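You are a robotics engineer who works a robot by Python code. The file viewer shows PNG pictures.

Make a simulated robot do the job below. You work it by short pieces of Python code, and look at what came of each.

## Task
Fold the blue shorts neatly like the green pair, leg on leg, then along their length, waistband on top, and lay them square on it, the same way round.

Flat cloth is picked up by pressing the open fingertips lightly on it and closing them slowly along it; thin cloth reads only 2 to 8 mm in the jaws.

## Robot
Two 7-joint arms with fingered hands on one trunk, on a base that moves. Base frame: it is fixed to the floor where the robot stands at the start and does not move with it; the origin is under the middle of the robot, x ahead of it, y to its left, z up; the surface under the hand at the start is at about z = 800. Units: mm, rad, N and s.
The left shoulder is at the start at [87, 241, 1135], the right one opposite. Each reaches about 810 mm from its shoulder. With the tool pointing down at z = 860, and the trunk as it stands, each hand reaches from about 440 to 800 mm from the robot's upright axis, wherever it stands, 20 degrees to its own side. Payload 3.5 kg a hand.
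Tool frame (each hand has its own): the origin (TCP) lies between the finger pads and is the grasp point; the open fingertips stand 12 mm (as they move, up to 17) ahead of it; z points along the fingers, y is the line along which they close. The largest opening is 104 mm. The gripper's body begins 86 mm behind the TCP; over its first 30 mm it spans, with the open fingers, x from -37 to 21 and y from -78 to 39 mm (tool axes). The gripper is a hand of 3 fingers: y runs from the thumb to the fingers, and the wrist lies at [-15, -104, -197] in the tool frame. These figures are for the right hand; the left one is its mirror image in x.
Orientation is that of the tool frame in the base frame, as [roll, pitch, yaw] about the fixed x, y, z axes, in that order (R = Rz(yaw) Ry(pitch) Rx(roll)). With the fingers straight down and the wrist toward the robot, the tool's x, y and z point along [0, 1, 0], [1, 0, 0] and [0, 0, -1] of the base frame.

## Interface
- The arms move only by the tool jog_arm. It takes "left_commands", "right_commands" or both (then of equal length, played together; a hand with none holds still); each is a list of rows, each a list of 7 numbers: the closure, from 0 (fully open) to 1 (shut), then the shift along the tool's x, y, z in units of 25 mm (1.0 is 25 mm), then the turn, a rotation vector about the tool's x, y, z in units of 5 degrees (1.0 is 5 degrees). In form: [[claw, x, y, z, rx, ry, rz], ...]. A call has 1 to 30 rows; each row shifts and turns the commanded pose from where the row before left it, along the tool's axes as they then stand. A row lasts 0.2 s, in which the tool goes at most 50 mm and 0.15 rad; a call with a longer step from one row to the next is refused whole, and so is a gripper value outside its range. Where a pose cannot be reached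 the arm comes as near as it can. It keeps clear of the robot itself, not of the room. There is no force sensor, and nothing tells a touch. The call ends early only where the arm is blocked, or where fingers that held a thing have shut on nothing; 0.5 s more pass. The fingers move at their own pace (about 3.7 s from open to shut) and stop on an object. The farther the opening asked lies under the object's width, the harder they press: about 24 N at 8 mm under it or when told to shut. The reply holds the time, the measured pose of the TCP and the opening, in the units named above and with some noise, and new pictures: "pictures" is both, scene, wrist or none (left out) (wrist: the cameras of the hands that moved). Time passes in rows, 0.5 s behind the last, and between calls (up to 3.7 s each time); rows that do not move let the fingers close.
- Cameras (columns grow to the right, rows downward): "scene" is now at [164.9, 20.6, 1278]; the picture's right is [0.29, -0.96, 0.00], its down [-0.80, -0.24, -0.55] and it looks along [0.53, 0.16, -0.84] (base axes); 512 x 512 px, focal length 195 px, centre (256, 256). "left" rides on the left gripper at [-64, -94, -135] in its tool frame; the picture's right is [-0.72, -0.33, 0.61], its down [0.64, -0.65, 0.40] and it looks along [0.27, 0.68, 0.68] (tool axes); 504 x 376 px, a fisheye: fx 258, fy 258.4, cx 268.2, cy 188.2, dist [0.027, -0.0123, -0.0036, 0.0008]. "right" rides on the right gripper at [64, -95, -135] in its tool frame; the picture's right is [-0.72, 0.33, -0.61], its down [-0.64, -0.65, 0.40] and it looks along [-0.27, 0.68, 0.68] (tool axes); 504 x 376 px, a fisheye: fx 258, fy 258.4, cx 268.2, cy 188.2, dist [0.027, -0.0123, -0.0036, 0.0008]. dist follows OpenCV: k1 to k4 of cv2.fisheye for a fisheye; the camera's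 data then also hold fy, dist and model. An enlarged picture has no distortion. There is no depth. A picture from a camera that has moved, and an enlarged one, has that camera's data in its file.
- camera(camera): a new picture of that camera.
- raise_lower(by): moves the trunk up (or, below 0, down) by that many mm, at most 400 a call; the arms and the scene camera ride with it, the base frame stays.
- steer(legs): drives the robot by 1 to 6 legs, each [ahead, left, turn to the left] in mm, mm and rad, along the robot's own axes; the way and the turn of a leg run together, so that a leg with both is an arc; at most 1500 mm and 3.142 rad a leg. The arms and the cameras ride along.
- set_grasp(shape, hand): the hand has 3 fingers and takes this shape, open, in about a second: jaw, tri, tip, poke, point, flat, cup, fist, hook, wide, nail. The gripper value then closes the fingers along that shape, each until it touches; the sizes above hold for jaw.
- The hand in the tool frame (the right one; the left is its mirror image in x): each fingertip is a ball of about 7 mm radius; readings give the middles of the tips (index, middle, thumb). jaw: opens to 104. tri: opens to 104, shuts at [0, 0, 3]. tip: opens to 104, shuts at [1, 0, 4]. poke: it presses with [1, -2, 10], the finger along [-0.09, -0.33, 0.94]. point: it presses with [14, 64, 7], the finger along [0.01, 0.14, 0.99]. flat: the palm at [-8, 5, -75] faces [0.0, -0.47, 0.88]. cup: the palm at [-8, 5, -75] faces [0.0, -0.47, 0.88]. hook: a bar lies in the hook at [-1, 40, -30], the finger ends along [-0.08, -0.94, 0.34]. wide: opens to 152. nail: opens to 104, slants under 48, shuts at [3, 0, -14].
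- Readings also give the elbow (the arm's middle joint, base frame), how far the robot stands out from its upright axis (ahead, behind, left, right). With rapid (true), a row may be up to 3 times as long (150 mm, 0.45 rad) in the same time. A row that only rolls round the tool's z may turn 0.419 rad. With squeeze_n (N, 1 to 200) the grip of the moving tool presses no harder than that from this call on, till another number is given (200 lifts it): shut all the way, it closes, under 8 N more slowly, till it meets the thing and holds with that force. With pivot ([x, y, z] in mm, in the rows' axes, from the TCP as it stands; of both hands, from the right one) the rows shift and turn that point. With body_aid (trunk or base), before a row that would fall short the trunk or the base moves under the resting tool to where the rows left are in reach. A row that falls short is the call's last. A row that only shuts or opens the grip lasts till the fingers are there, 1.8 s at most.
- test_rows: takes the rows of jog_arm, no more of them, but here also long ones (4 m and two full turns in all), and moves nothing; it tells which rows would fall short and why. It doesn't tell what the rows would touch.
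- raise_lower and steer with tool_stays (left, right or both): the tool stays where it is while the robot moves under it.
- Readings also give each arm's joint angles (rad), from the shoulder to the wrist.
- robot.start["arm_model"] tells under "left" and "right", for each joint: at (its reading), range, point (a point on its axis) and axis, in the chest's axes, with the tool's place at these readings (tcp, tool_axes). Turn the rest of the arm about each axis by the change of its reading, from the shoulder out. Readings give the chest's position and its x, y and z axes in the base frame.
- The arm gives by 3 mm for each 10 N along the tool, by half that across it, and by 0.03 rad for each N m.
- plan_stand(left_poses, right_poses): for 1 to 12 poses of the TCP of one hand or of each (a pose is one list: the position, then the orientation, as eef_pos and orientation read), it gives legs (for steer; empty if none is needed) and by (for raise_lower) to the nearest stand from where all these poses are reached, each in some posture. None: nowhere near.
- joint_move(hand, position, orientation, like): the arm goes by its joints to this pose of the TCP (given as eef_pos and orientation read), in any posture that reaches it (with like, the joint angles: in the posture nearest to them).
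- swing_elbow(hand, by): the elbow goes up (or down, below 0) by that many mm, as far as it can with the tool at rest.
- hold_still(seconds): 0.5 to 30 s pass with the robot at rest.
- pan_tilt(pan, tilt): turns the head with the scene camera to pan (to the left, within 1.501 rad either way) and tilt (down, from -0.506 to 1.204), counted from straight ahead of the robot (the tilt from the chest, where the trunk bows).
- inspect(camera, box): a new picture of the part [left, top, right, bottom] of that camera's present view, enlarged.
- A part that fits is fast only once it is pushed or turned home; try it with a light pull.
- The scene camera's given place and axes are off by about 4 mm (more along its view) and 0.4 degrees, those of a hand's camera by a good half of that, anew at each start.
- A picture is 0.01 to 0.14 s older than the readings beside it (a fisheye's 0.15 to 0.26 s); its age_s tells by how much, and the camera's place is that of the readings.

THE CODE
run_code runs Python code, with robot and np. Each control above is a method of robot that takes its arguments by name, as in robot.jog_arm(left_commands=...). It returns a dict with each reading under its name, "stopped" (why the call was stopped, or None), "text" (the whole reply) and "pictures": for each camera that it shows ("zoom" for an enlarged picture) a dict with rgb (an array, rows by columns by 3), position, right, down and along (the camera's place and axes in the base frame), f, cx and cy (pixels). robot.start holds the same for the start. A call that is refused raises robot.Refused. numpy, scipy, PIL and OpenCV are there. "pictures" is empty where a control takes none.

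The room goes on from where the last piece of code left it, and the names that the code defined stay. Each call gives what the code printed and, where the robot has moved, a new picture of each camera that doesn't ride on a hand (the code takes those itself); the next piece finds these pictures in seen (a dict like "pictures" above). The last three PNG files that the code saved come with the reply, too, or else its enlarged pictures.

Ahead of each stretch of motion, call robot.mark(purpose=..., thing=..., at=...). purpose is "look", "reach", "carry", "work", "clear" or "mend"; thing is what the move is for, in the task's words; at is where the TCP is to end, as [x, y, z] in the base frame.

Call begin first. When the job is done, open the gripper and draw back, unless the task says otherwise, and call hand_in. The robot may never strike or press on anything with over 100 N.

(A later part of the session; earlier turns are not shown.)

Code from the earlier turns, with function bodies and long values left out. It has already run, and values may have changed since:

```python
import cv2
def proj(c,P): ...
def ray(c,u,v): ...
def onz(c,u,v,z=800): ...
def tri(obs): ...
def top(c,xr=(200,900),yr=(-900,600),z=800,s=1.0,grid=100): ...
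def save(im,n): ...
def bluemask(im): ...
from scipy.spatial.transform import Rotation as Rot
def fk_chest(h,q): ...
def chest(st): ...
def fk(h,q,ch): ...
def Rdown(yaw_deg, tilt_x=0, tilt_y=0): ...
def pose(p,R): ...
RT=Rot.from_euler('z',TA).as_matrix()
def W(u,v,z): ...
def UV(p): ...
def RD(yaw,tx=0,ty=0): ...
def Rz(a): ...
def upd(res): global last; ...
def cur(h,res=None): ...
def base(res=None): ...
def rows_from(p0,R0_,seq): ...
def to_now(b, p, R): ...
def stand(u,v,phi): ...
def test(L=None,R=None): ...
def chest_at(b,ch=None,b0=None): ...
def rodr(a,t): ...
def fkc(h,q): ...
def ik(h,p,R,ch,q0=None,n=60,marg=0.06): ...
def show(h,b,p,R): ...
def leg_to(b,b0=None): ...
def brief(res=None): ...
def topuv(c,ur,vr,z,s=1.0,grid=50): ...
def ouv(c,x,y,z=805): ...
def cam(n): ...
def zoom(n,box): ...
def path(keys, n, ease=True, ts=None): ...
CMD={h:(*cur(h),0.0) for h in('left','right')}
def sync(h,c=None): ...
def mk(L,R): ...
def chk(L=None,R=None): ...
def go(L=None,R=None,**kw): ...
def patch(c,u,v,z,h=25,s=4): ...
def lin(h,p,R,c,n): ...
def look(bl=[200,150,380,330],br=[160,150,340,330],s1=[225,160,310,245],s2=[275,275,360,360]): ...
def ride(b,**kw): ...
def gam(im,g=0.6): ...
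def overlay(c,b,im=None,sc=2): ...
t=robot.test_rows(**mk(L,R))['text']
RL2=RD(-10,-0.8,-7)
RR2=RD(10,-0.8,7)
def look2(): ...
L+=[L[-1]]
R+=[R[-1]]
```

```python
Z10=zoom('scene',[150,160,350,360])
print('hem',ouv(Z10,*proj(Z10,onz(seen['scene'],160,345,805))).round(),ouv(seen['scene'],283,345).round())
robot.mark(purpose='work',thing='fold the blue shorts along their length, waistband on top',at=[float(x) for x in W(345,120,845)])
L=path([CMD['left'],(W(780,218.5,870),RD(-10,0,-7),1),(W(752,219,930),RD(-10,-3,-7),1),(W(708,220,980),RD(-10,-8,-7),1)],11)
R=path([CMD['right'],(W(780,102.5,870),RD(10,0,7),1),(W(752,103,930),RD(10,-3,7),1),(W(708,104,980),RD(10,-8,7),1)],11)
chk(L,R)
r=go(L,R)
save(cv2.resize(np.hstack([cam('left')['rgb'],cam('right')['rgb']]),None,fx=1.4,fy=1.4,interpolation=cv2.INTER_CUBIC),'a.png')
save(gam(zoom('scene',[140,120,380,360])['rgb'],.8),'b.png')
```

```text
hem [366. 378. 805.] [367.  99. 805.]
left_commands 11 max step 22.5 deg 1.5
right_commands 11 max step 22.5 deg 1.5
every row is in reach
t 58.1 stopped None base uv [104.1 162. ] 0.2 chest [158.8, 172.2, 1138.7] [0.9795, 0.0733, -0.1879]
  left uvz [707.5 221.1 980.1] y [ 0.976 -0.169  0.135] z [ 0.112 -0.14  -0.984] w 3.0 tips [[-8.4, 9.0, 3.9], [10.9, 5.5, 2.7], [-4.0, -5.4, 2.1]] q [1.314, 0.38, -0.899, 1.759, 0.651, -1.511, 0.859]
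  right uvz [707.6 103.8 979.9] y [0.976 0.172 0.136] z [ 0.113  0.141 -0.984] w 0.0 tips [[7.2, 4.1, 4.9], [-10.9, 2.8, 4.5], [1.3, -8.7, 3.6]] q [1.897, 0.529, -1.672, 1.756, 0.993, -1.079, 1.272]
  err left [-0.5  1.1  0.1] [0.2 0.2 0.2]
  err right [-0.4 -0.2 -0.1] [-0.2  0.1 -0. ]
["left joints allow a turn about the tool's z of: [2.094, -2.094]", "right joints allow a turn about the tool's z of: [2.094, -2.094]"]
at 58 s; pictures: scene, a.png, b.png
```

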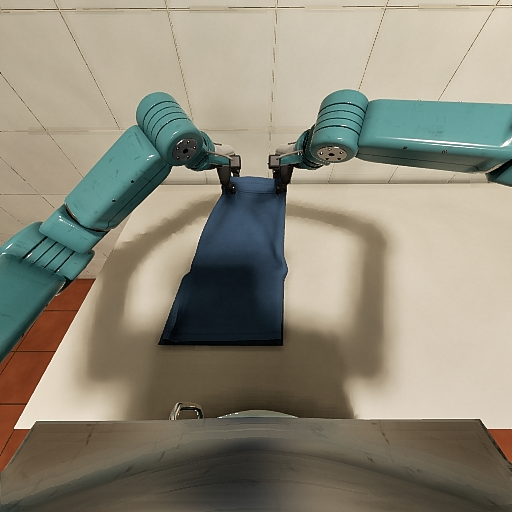

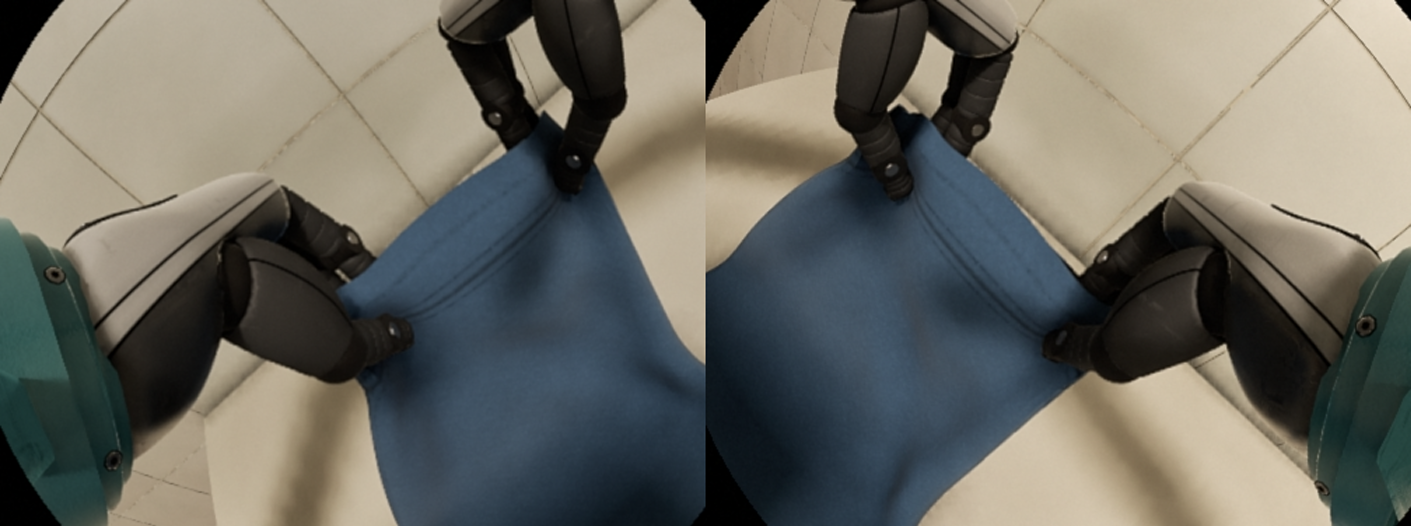

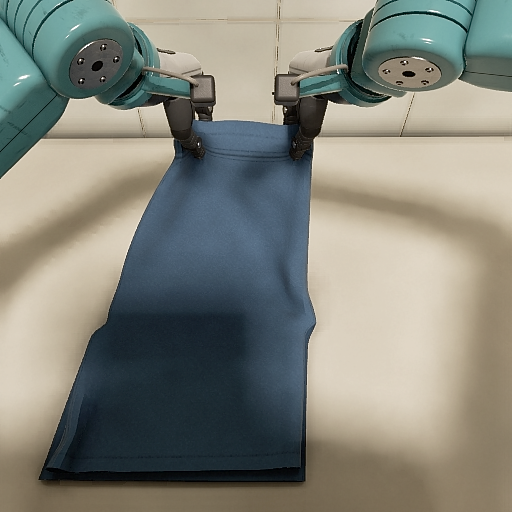

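```python
save(np.hstack([gam(zoom('left',[350,60,460,170])['rgb']),gam(zoom('right',[80,60,190,170])['rgb'])]),'a.png')
save(np.hstack([gam(zoom('left',[220,180,330,290])['rgb']),gam(zoom('right',[210,180,320,290])['rgb'])]),'b.png')
save(gam(zoom('scene',[210,150,300,240])['rgb'],.7),'c.png')
```

```text
at 59 s; pictures: a.png, b.png, c.png
```

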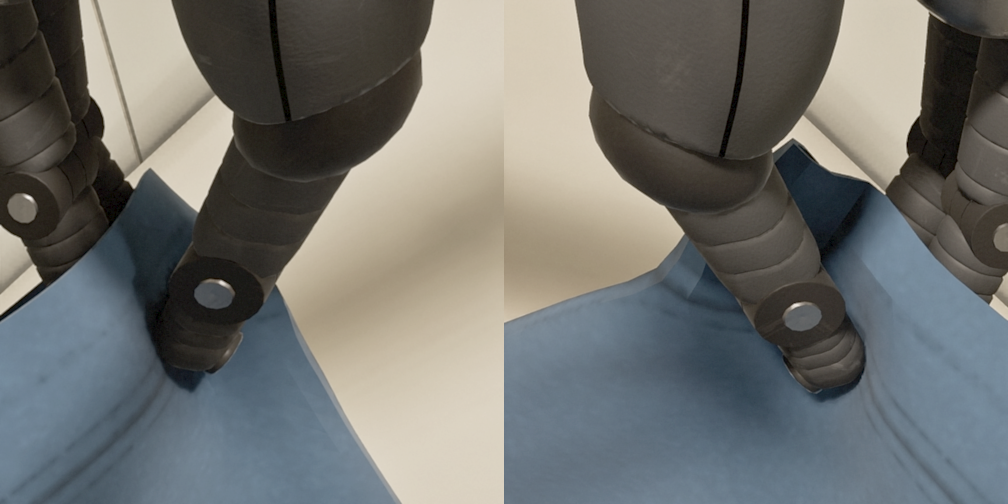

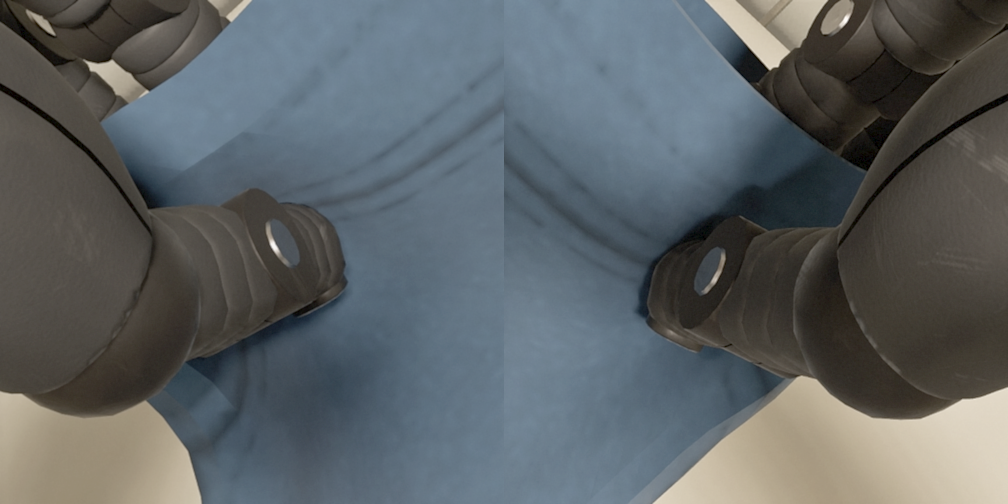

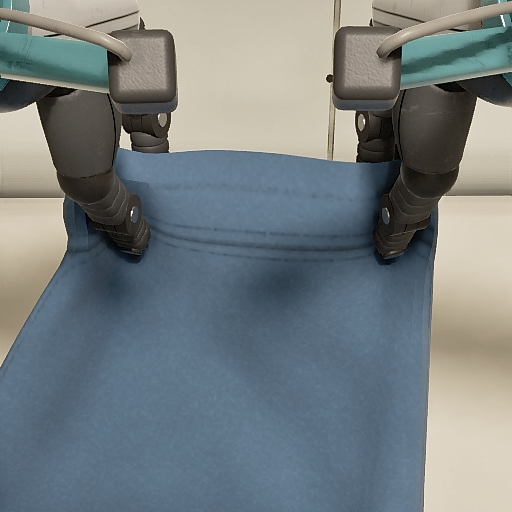

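```python
r=ride(stand(-176,162,0))
save(cv2.resize(np.hstack([cam('left')['rgb'],cam('right')['rgb']]),None,fx=1.4,fy=1.4,interpolation=cv2.INTER_CUBIC),'a.png')
Z11=zoom('scene',[160,120,360,320]);save(gam(Z11['rgb'],.8),'b.png')
save(topuv(Z11,(250,750),(-20,440),808,1.5),'c.png')
```

```text
t 61.0 stopped None base uv [-174.9  156.2] 0.3 chest [-119.3, 151.4, 1138.9] [0.9795, 0.0733, -0.1874]
  left uvz [429.1 220.1 980.4] y [ 0.976 -0.17   0.139] z [ 0.116 -0.142 -0.983] w 0.8 tips [[-6.0, 8.9, 5.2], [11.9, 4.0, 2.1], [-2.1, -5.2, 1.5]] q [1.312, 0.38, -0.899, 1.761, 0.649, -1.508, 0.859]
  right uvz [429.4 103.9 980.5] y [0.975 0.172 0.143] z [ 0.118  0.148 -0.982] w 0.0 tips [[7.2, 4.1, 4.9], [-10.9, 2.8, 4.5], [1.3, -8.7, 3.6]] q [1.894, 0.534, -1.67, 1.759, 0.984, -1.072, 1.279]
at 61 s; pictures: scene, a.png, b.png, c.png
```

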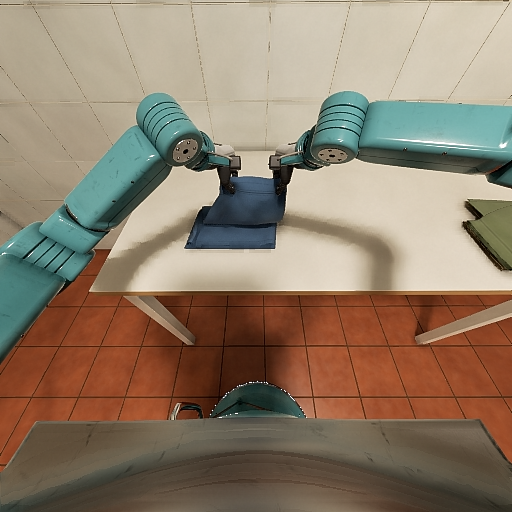

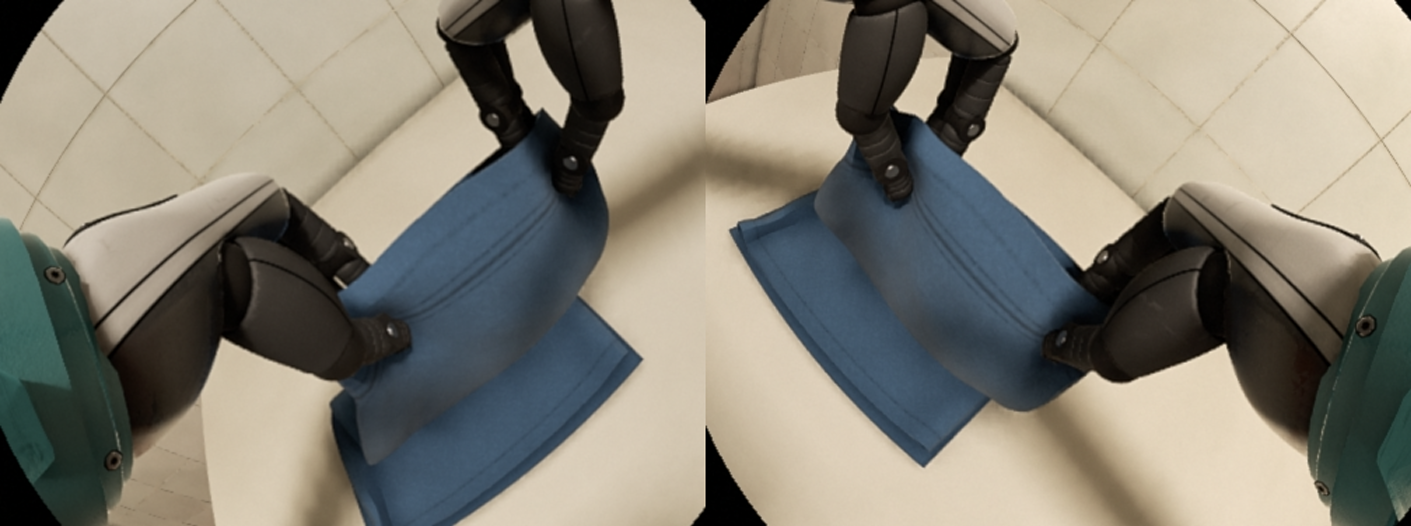

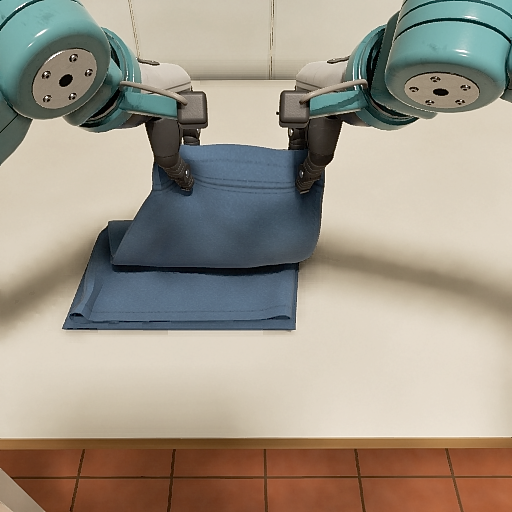

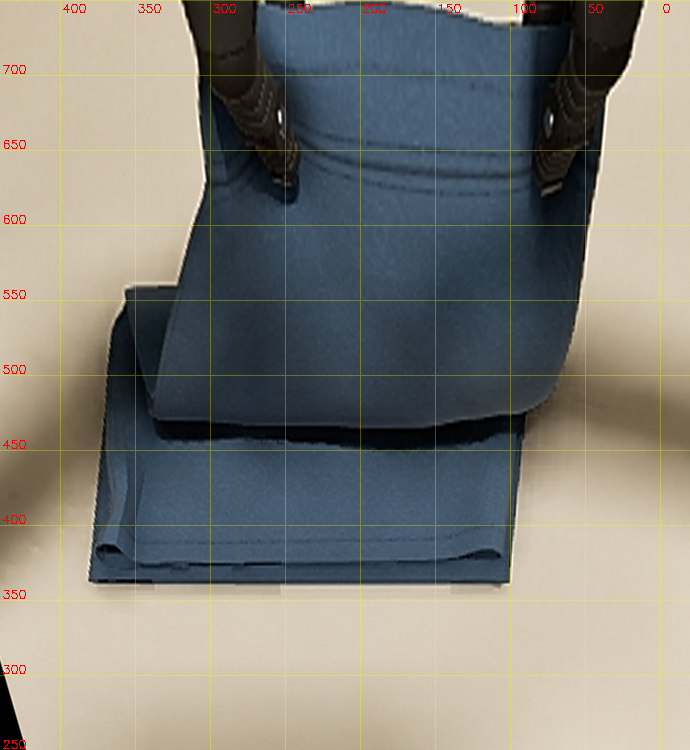

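```python
Za=zoom('scene',[175,185,255,265]);Zb=zoom('right',[0,110,140,250]);Zc=zoom('left',[200,250,330,376])
save(np.hstack([gam(Za['rgb'],.7)[:504,:504],gam(Zb['rgb'],.7),gam(Zc['rgb'],.7)]),'a.png')
R11=cam('right');L11=cam('left')
save(np.hstack([topuv(c,(330,600),(50,420),808,1.8) for c in (R11,L11)]),'b.png')
```

```text
at 61 s; pictures: a.png, b.png
```

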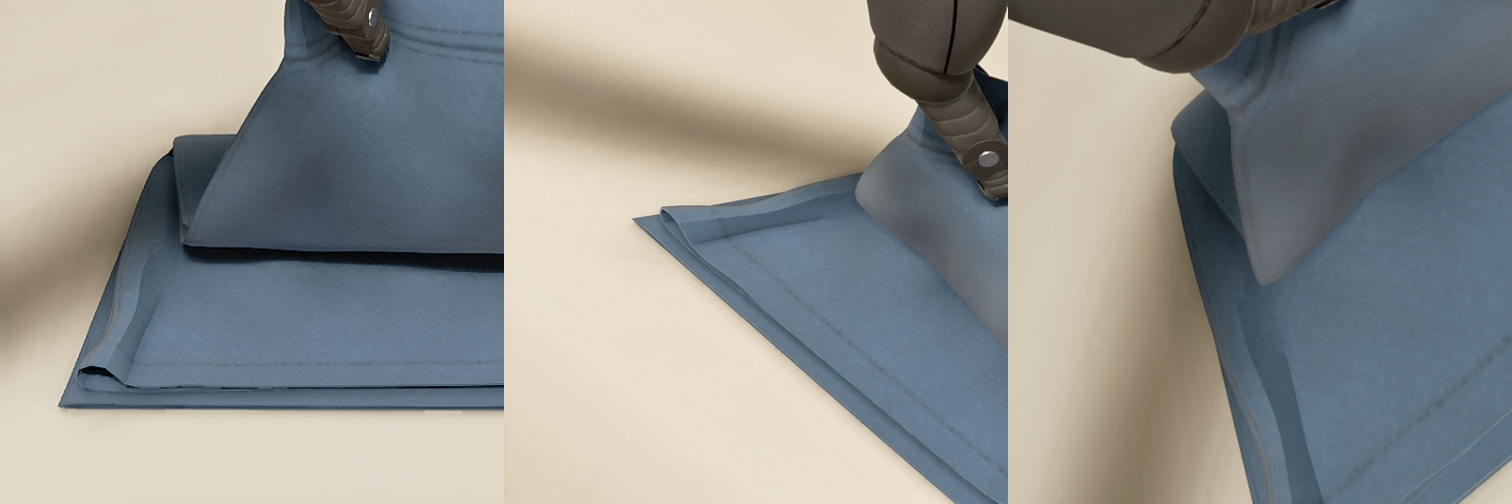

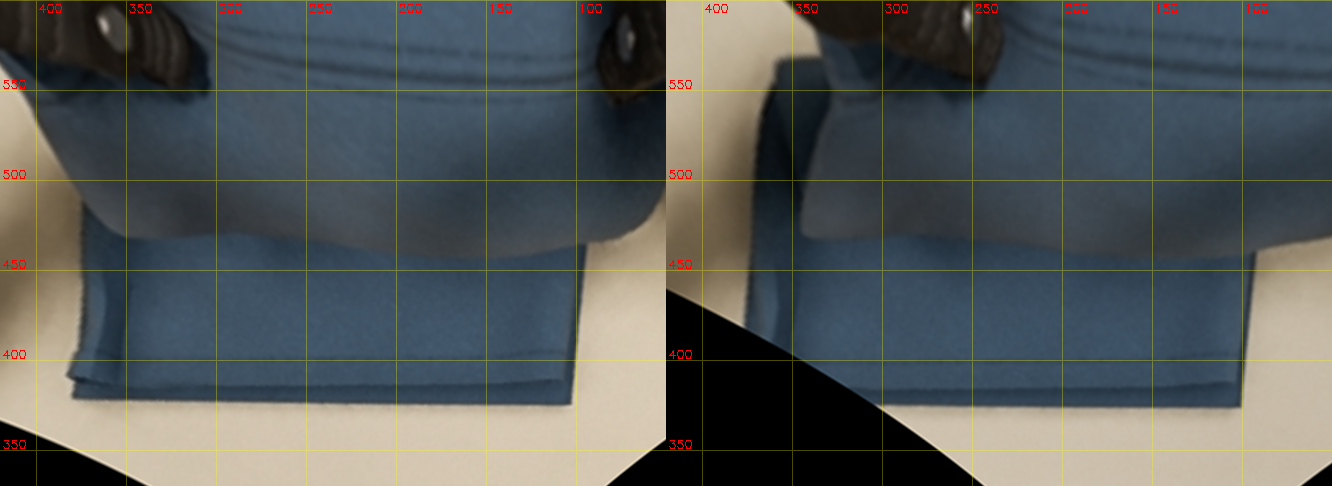

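```python
def pitch(R,deg): # jaws swing toward +u
    return RT@Rot.from_euler('y',-deg,degrees=True).as_matrix()@RT.T@R
RL3=RD(-10,0,-7);RR3=RD(10,0,7)
print((RT.T@pitch(RL3,30))[:,2])
robot.mark(purpose='work',thing='fold the blue shorts along their length, waistband on top',at=[float(x) for x in W(340,104,836)])
L=path([CMD['left'],(W(545,220,1052),pitch(RL3,4),1)],7)
R=path([CMD['right'],(W(545,104,1052),pitch(RR3,4),1)],7)
L+=path([L[-1],(W(440,220,952),pitch(RL3,18),1),(W(372,220,878),pitch(RL3,30),1)],12)
R+=path([R[-1],(W(440,104,952),pitch(RR3,18),1),(W(372,104,878),pitch(RR3,30),1)],12)
chk(L+[(W(338,220,834),pitch(RL3,35),1),(W(290,220,860),pitch(RL3,25),1)],R+[(W(338,104,834),pitch(RR3,35),1),(W(290,104,860),pitch(RR3,25),1)])
t=robot.test_rows(**mk(L,R))['text']
if 'every row is in reach' in t:
    r=go(L,R)
    save(cv2.resize(np.hstack([cam('left')['rgb'],cam('right')['rgb']]),None,fx=1.4,fy=1.4,interpolation=cv2.INTER_CUBIC),'a.png')
    Z12=zoom('scene',[170,160,310,300]);save(gam(Z12['rgb'],.8),'b.png')
    save(topuv(Z12,(250,650),(20,440),815,1.8),'c.png')
```

```text
[ 0.47794591 -0.12001787 -0.87015138]
left_commands 21 max step 55.6 deg 10.0
right_commands 21 max step 55.6 deg 10.0
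every row is in reach
t 65.6 stopped None base uv [-175.4  156.3] 0.3 chest [-119.3, 151.4, 1138.5] [0.9794, 0.0733, -0.1881]
  left uvz [371.1 219.9 877.8] y [ 0.855 -0.171  0.489] z [ 0.475 -0.118 -0.872] w 0.6 tips [[-5.6, 9.7, 4.8], [10.9, 5.2, 1.1], [-2.5, -5.3, 2.3]] q [0.894, 0.534, -1.112, 2.117, -0.106, -1.272, 1.11]
  right uvz [371.5 104.2 877.4] y [0.856 0.168 0.489] z [ 0.475  0.122 -0.872] w 0.0 tips [[6.8, 6.6, 5.1], [-10.9, 2.8, 4.5], [1.3, -7.5, 2.6]] q [1.58, 0.569, -1.873, 2.11, 0.021, -1.307, 1.766]
  err left [-0.9 -0.1 -0.2] [0.  0.2 0.2]
  err right [-0.5  0.2 -0.6] [ 0.2  0.2 -0.2]
["left joints allow a turn about the tool's z of: [1.222, -1.571]", "right joints allow a turn about the tool's z of: [1.571, -6.109]"]
at 66 s; pictures: scene, a.png, b.png, c.png
```

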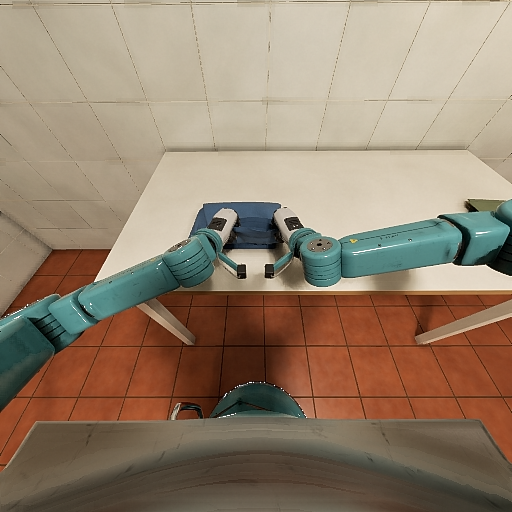

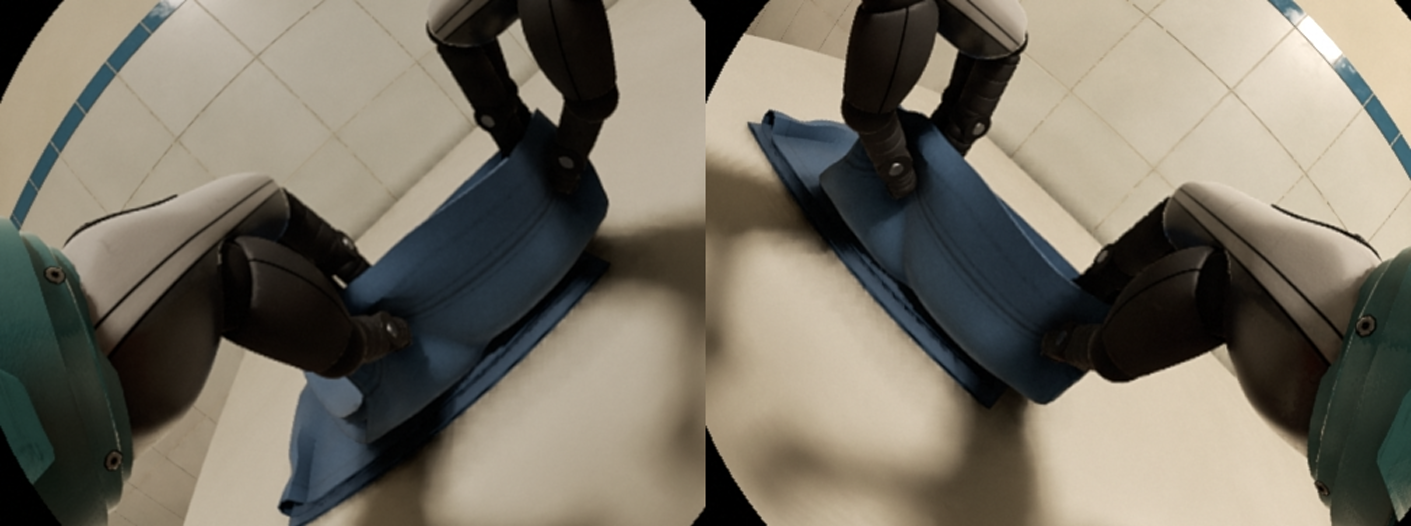

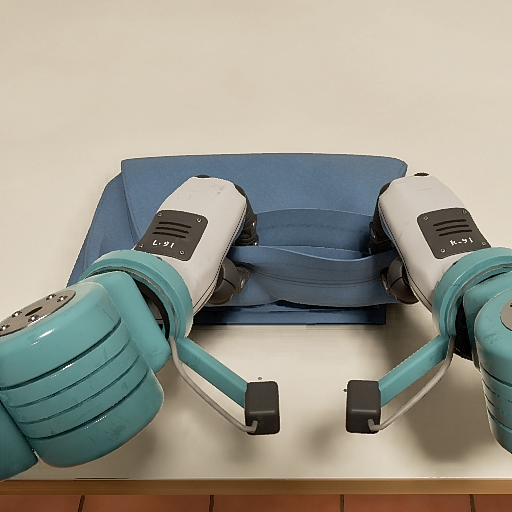

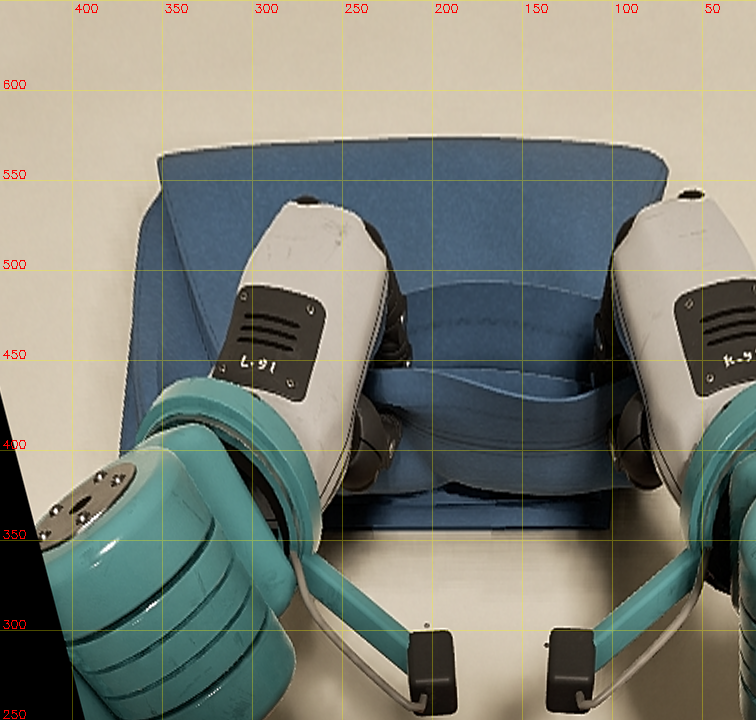

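```python
L=path([CMD['left'],(W(350,220,850),pitch(RL3,37),1),(W(336,220,832),pitch(RL3,42),1)],6)
R=path([CMD['right'],(W(350,104,850),pitch(RR3,37),1),(W(336,104,832),pitch(RR3,42),1)],6)
chk(L+[(W(290,220,845),pitch(RL3,42),1),(W(265,220,880),pitch(RL3,25),1)],R+[(W(290,104,845),pitch(RR3,42),1),(W(265,104,880),pitch(RR3,25),1)])
t=robot.test_rows(**mk(L,R))['text']
if 'every row is in reach' in t:
    r=go(L,R)
    save(cv2.resize(np.hstack([cam('left')['rgb'],cam('right')['rgb']]),None,fx=1.4,fy=1.4,interpolation=cv2.INTER_CUBIC),'a.png')
    Z12=zoom('scene',[170,160,310,300]);save(gam(Z12['rgb'],.8),'b.png')
    save(topuv(Z12,(250,650),(20,440),815,1.8),'c.png')
```

```text
left_commands 8 max step 47.8 deg 17.0
right_commands 8 max step 47.8 deg 17.0
every row is in reach
t 68.4 stopped None base uv [-175.4  156.3] 0.3 chest [-119.5, 151.4, 1138.6] [0.9795, 0.0733, -0.1879]
  left uvz [336.3 220.1 832.2] y [ 0.735 -0.173  0.656] z [ 0.646 -0.118 -0.754] w 0.4 tips [[-5.6, 9.7, 4.8], [9.8, 4.8, 2.2], [-2.5, -5.3, 2.3]] q [0.675, 0.572, -1.232, 2.1, -0.634, -1.141, 1.312]
  right uvz [336.4 103.7 832.2] y [0.734 0.172 0.657] z [ 0.647  0.119 -0.753] w 0.0 tips [[6.8, 6.6, 5.1], [-10.9, 2.8, 4.5], [1.3, -7.5, 2.6]] q [1.382, 0.522, -2.025, 2.094, -0.449, -1.492, 1.881]
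  err left [0.3 0.1 0.2] [0.1 0.2 0.1]
  err right [ 0.4 -0.3  0.2] [ 0.   0.1 -0.1]
["left joints allow a turn about the tool's z of: [1.92, -1.571]", "right joints allow a turn about the tool's z of: [1.92, -1.92]"]
at 68 s; pictures: scene, a.png, b.png, c.png
```

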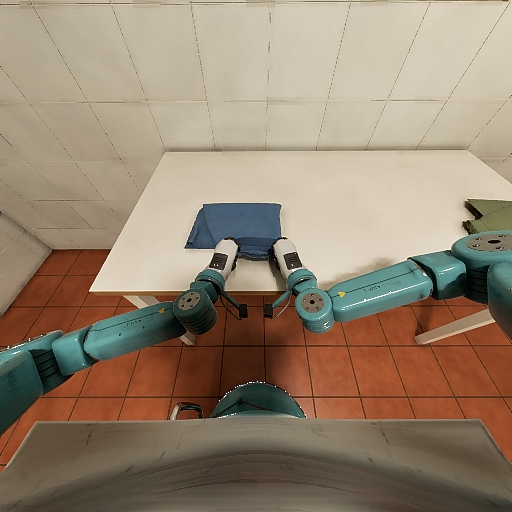

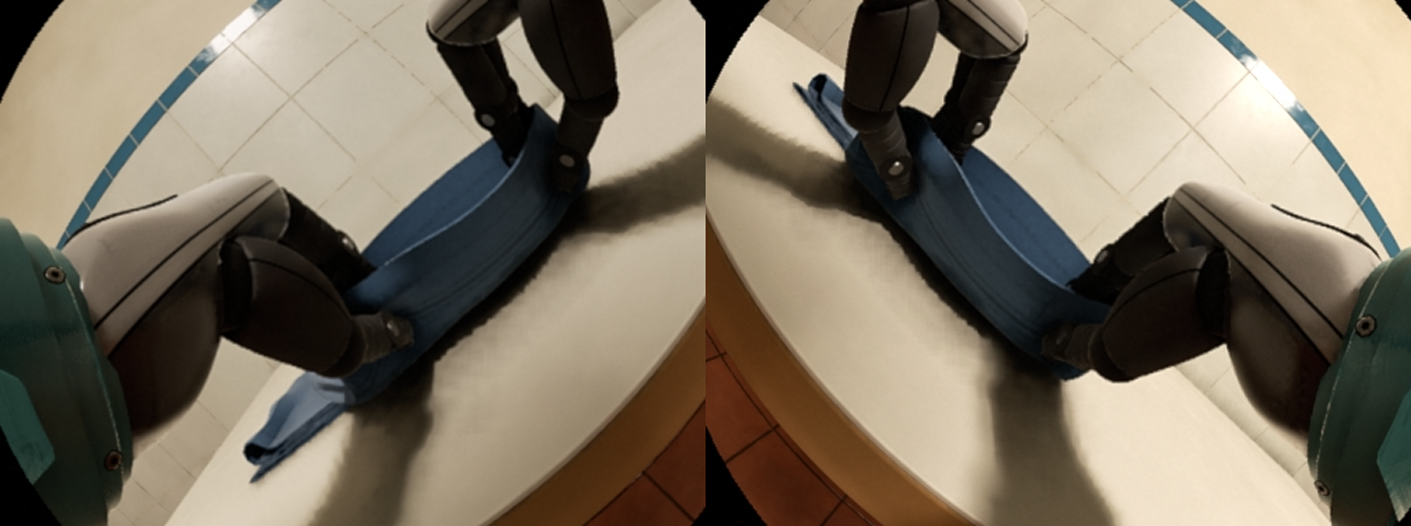

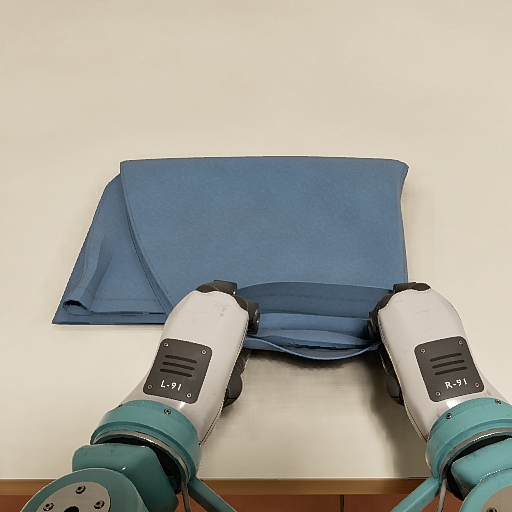

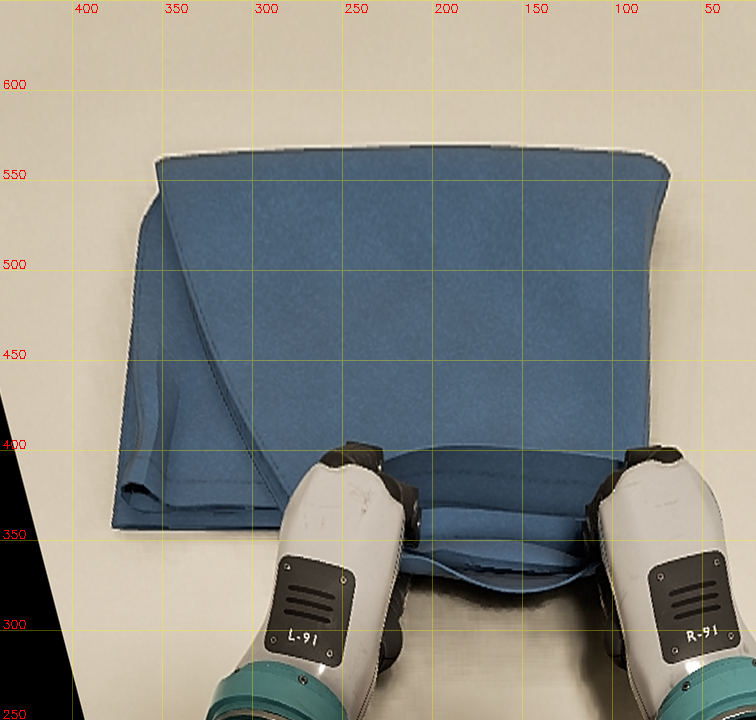

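```python
robot.mark(purpose='clear',thing='waistband of the blue shorts',at=[float(x) for x in W(272,104,852)])
L=lin('left',W(335,220,833),pitch(RL3,42),0.84,4)
R=lin('right',W(335,104,833),pitch(RR3,42),0.84,4)
L+=path([L[-1],(W(305,220,838),pitch(RL3,42),0.84),(W(272,221,852),pitch(RL3,38),0.84)],8)
R+=path([R[-1],(W(305,104,838),pitch(RR3,42),0.84),(W(272,103,852),pitch(RR3,38),0.84)],8)
chk(L,R)
r=go(L,R)
save(cv2.resize(np.hstack([cam('left')['rgb'],cam('right')['rgb']]),None,fx=1.4,fy=1.4,interpolation=cv2.INTER_CUBIC),'a.png')
Z12=zoom('scene',[170,160,310,300]);save(gam(Z12['rgb'],.8),'b.png')
save(topuv(Z12,(250,650),(20,440),815,1.8),'c.png')
```

```text
left_commands 12 max step 10.3 deg 1.2
right_commands 12 max step 10.3 deg 1.2
every row is in reach
t 72.2 stopped None base uv [-175.4  156.3] 0.3 chest [-119.5, 151.3, 1138.8] [0.9795, 0.0733, -0.1877]
  left uvz [272.2 221.4 851.9] y [ 0.777 -0.173  0.606] z [ 0.594 -0.119 -0.796] w 15.0 tips [[-5.9, 14.8, 4.2], [10.7, 14.6, 4.3], [0.2, -15.9, 3.4]] q [0.607, 0.602, -1.267, 2.34, -0.613, -1.332, 1.21]
  right uvz [272.2 102.5 852.5] y [0.775 0.173 0.607] z [ 0.595  0.123 -0.794] w 17.5 tips [[5.0, 16.0, 2.6], [-10.9, 16.0, 4.4], [0.2, -16.4, 3.9]] q [1.351, 0.541, -2.018, 2.335, -0.421, -1.679, 1.785]
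  err left [ 0.2  0.4 -0.1] [0.  0.  0.1]
  err right [ 0.2 -0.5  0.5] [ 0.1 -0.   0.1]
["left joints allow a turn about the tool's z of: [2.094, -1.396]", "right joints allow a turn about the tool's z of: [1.396, -1.92]"]
at 72 s; pictures: scene, a.png, b.png, c.png
```

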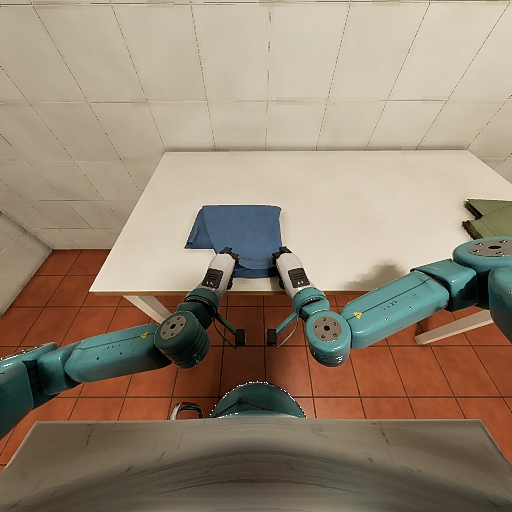

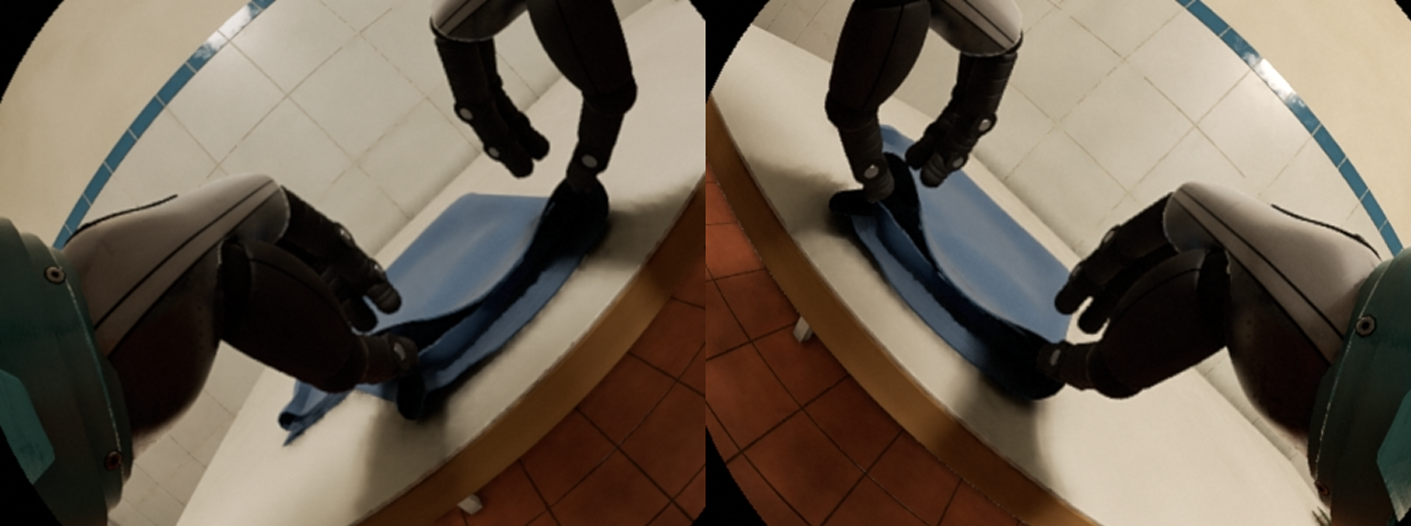

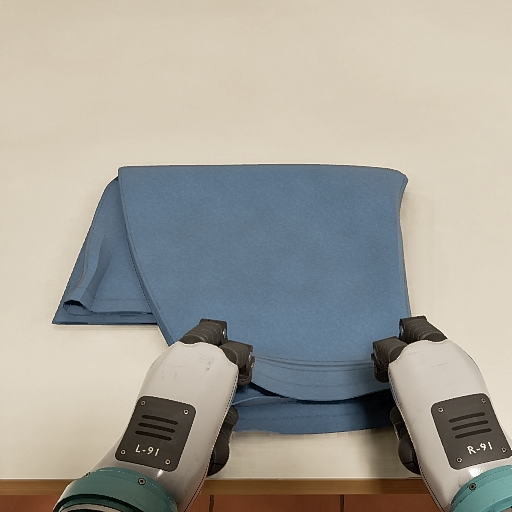

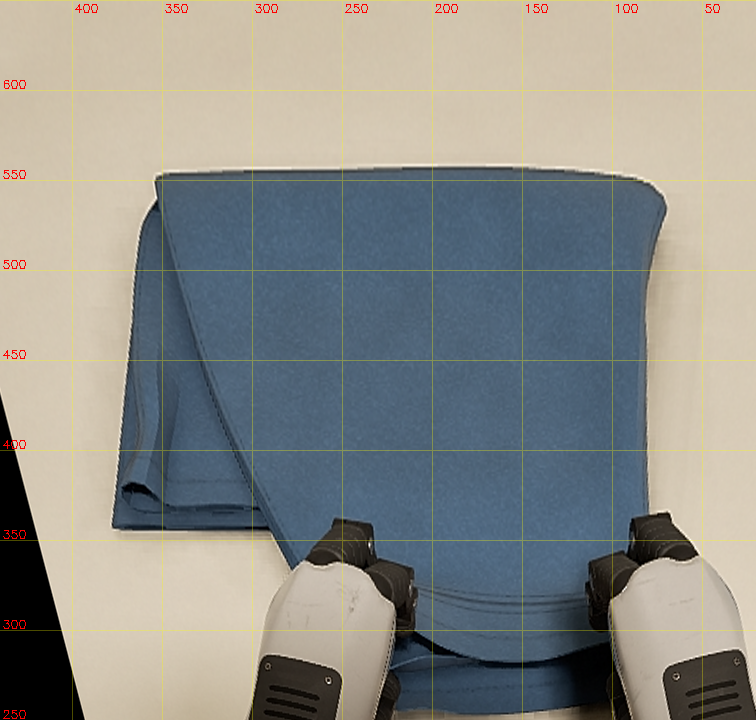

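```python
save(np.hstack([gam(zoom('left',[220,70,470,320])['rgb'],.5),gam(zoom('right',[60,70,310,320])['rgb'],.5)]),'a.png')
save(gam(zoom('scene',[213,225,298,310])['rgb'],.6),'b.png')
```

```text
at 72 s; pictures: a.png, b.png
```

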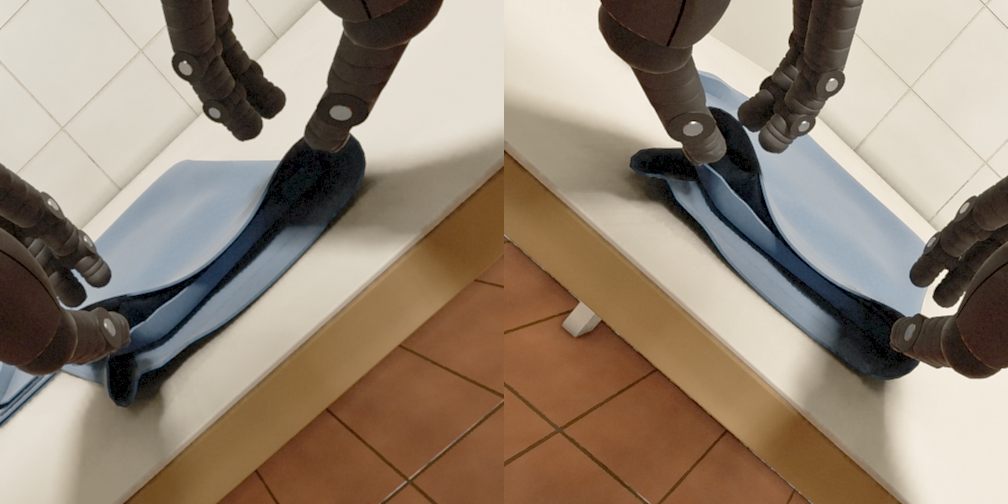

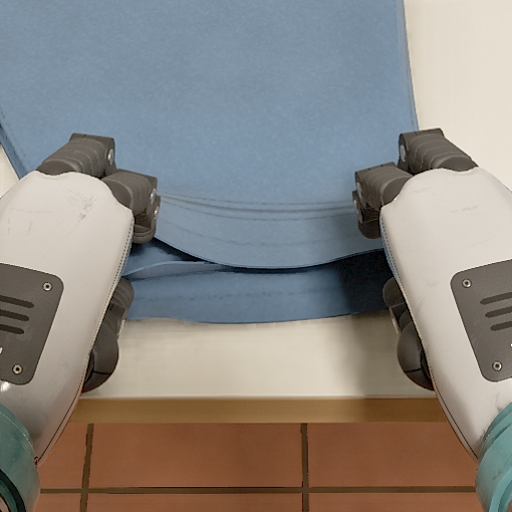

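```python
robot.mark(purpose='reach',thing='cross fold of the folded blue shorts',at=[float(x) for x in W(530,128,812)])
CQ=0.42
L=path([CMD['left'],(W(285,230,895),pitch(RL3,28),0.75),(W(420,280,915),pitch(RD(-4,0,-3),10),0.5),(W(528,305,872),RD(0,3),CQ)],16)
R=path([CMD['right'],(W(285,104,895),pitch(RR3,28),0.75),(W(420,118,915),pitch(RD(4,0,3),10),0.5),(W(528,128,872),RD(0,3),CQ)],16)
chk(L+[(W(530,305,812),RD(0,3),CQ)],R+[(W(530,128,812),RD(0,3),CQ)])
t=robot.test_rows(**mk(L,R))['text']
if 'every row is in reach' in t:
    r=go(L,R)
    L13=cam('left');R13=cam('right')
    save(cv2.resize(np.hstack([L13['rgb'],R13['rgb']]),None,fx=1.4,fy=1.4,interpolation=cv2.INTER_CUBIC),'a.png')
    Z13=zoom('scene',[170,160,310,300]);save(gam(Z13['rgb'],.8),'b.png')
    save(np.vstack([np.hstack([topuv(c,(440,600),(50,390),z,2,20) for c in (L13,R13)]) for z in (812,825)]),'c.png')
```

```text
left_commands 17 max step 60.0 deg 3.7
right_commands 17 max step 60.0 deg 3.7
every row is in reach
t 75.8 stopped None base uv [-175.4  156.3] 0.3 chest [-119.8, 151.3, 1139.1] [0.9796, 0.0733, -0.1873]
  left uvz [528.8 305.2 872.4] y [ 0.999 -0.001 -0.055] z [-0.055 -0.005 -0.998] w 59.7 tips [[-5.7, 37.5, 3.5], [11.3, 36.8, 4.6], [-0.6, -37.9, 1.8]] q [1.319, 0.223, -0.841, 1.028, 0.56, -1.304, 0.552]
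  right uvz [527.9 127.8 872. ] y [ 0.998  0.    -0.056] z [-0.056  0.003 -0.998] w 58.9 tips [[5.5, 37.0, 4.2], [-11.9, 37.4, 4.6], [-0.6, -38.3, 2.5]] q [1.625, 0.01, -1.52, 0.75, 1.005, -1.087, 0.866]
  err left [0.8 0.2 0.4] [-0.3  0.1 -0.1]
  err right [-0.1 -0.2  0. ] [ 0.2  0.2 -0. ]
["left joints allow a turn about the tool's z of: [0.873, -0.873]", "right joints allow a turn about the tool's z of: [0.349, -0.698]"]
at 76 s; pictures: scene, a.png, b.png, c.png
```

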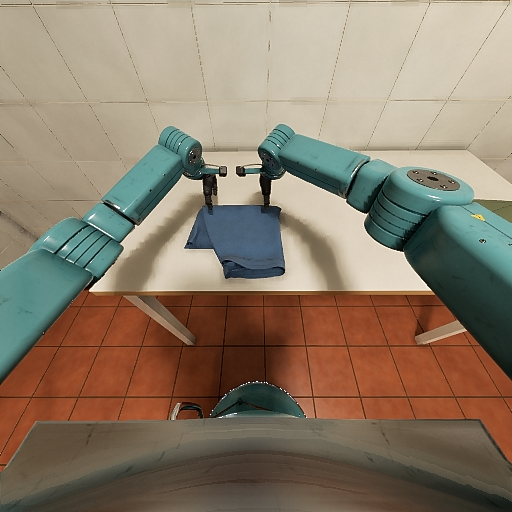

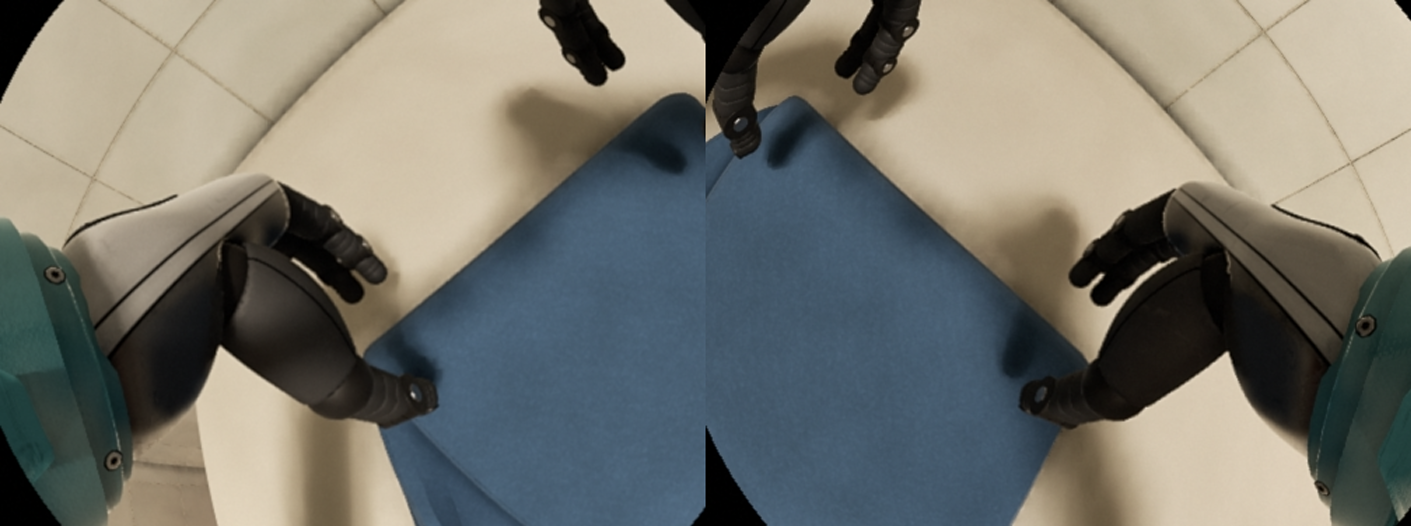

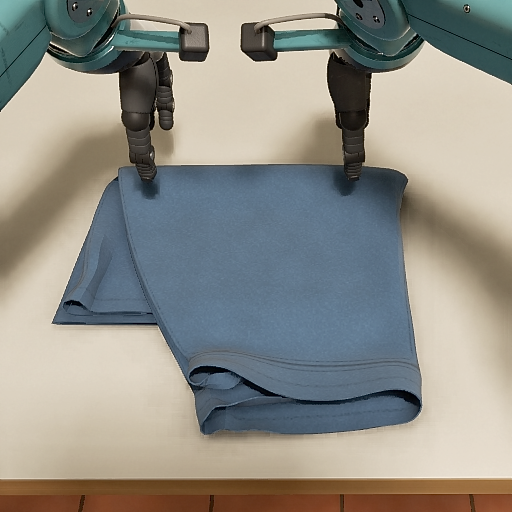

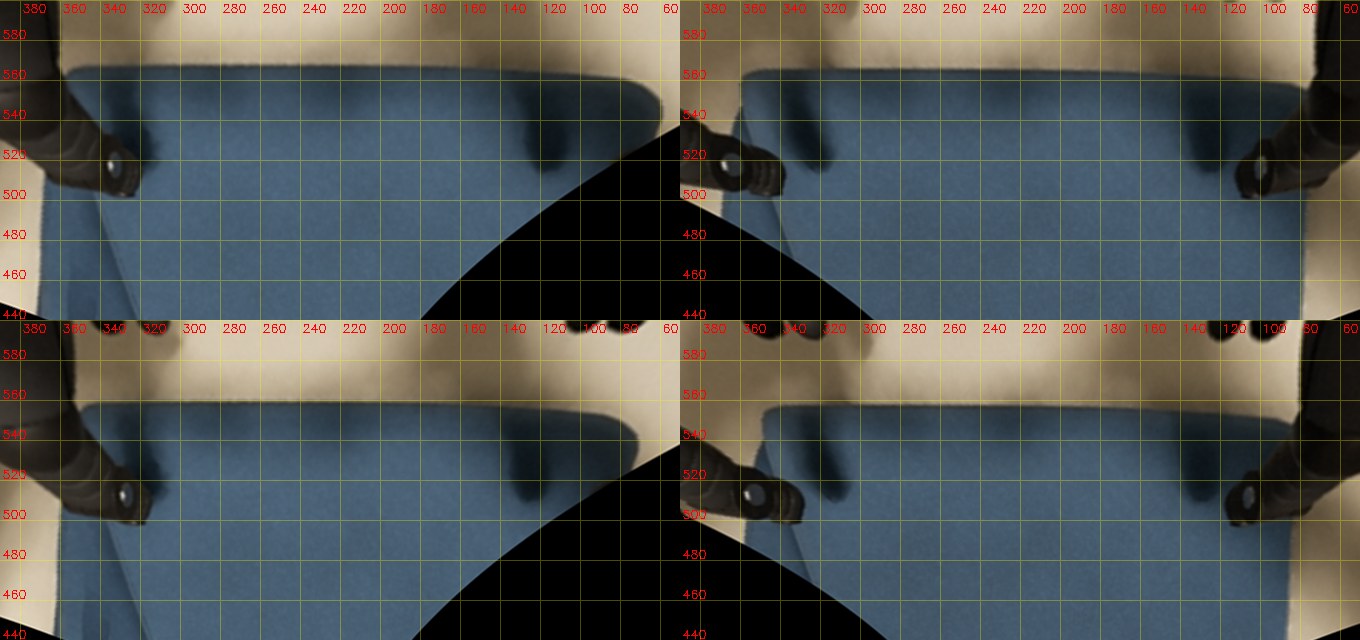

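```python
RG=RD(0,3.4)
L=path([CMD['left'],(W(541,303,845),RG,CQ),(W(541,303,812.6),RG,CQ)],8)
R=path([CMD['right'],(W(539,130,845),RG,CQ),(W(539,130,812.6),RG,CQ)],8)
chk(L,R)
r=go(L,R)
def look3():
    save(np.hstack([gam(zoom('left',[200,40,500,340])['rgb']),gam(zoom('right',[30,40,330,340])['rgb'])]),'a.png')
    save(gam(zoom('scene',[175,165,305,295])['rgb'],.8),'c.png')
look3()
```

```text
left_commands 8 max step 9.5 deg 0.1
right_commands 8 max step 9.5 deg 0.1
every row is in reach
t 77.9 stopped None base uv [-175.4  156.3] 0.3 chest [-120.5, 151.2, 1139.2] [0.9797, 0.0733, -0.1864]
  left uvz [541.9 302.7 816.3] y [ 0.998 -0.002 -0.065] z [-0.065  0.003 -0.998] w 59.7 tips [[-5.7, 37.5, 3.5], [11.3, 36.8, 4.6], [1.2, -38.3, 3.1]] q [1.304, 0.131, -0.853, 0.775, 0.532, -1.122, 0.492]
  right uvz [538.4 129.1 815.6] y [ 0.998  0.    -0.061] z [-0.061  0.005 -0.998] w 58.5 tips [[5.5, 37.0, 4.2], [-11.9, 37.4, 4.6], [-0.1, -36.8, 3.3]] q [1.529, -0.171, -1.485, 0.351, 1.018, -0.911, 0.681]
  err left [ 0.9 -0.3  3.7] [ 0.2  0.3 -0.1]
  err right [-0.6 -0.9  3. ] [ 0.3  0.1 -0. ]
["left joints allow a turn about the tool's z of: [0.524, -0.524]", "right joints allow a turn about the tool's z of: [0.0, -0.349]"]
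at 78 s; pictures: scene, a.png, c.png
```

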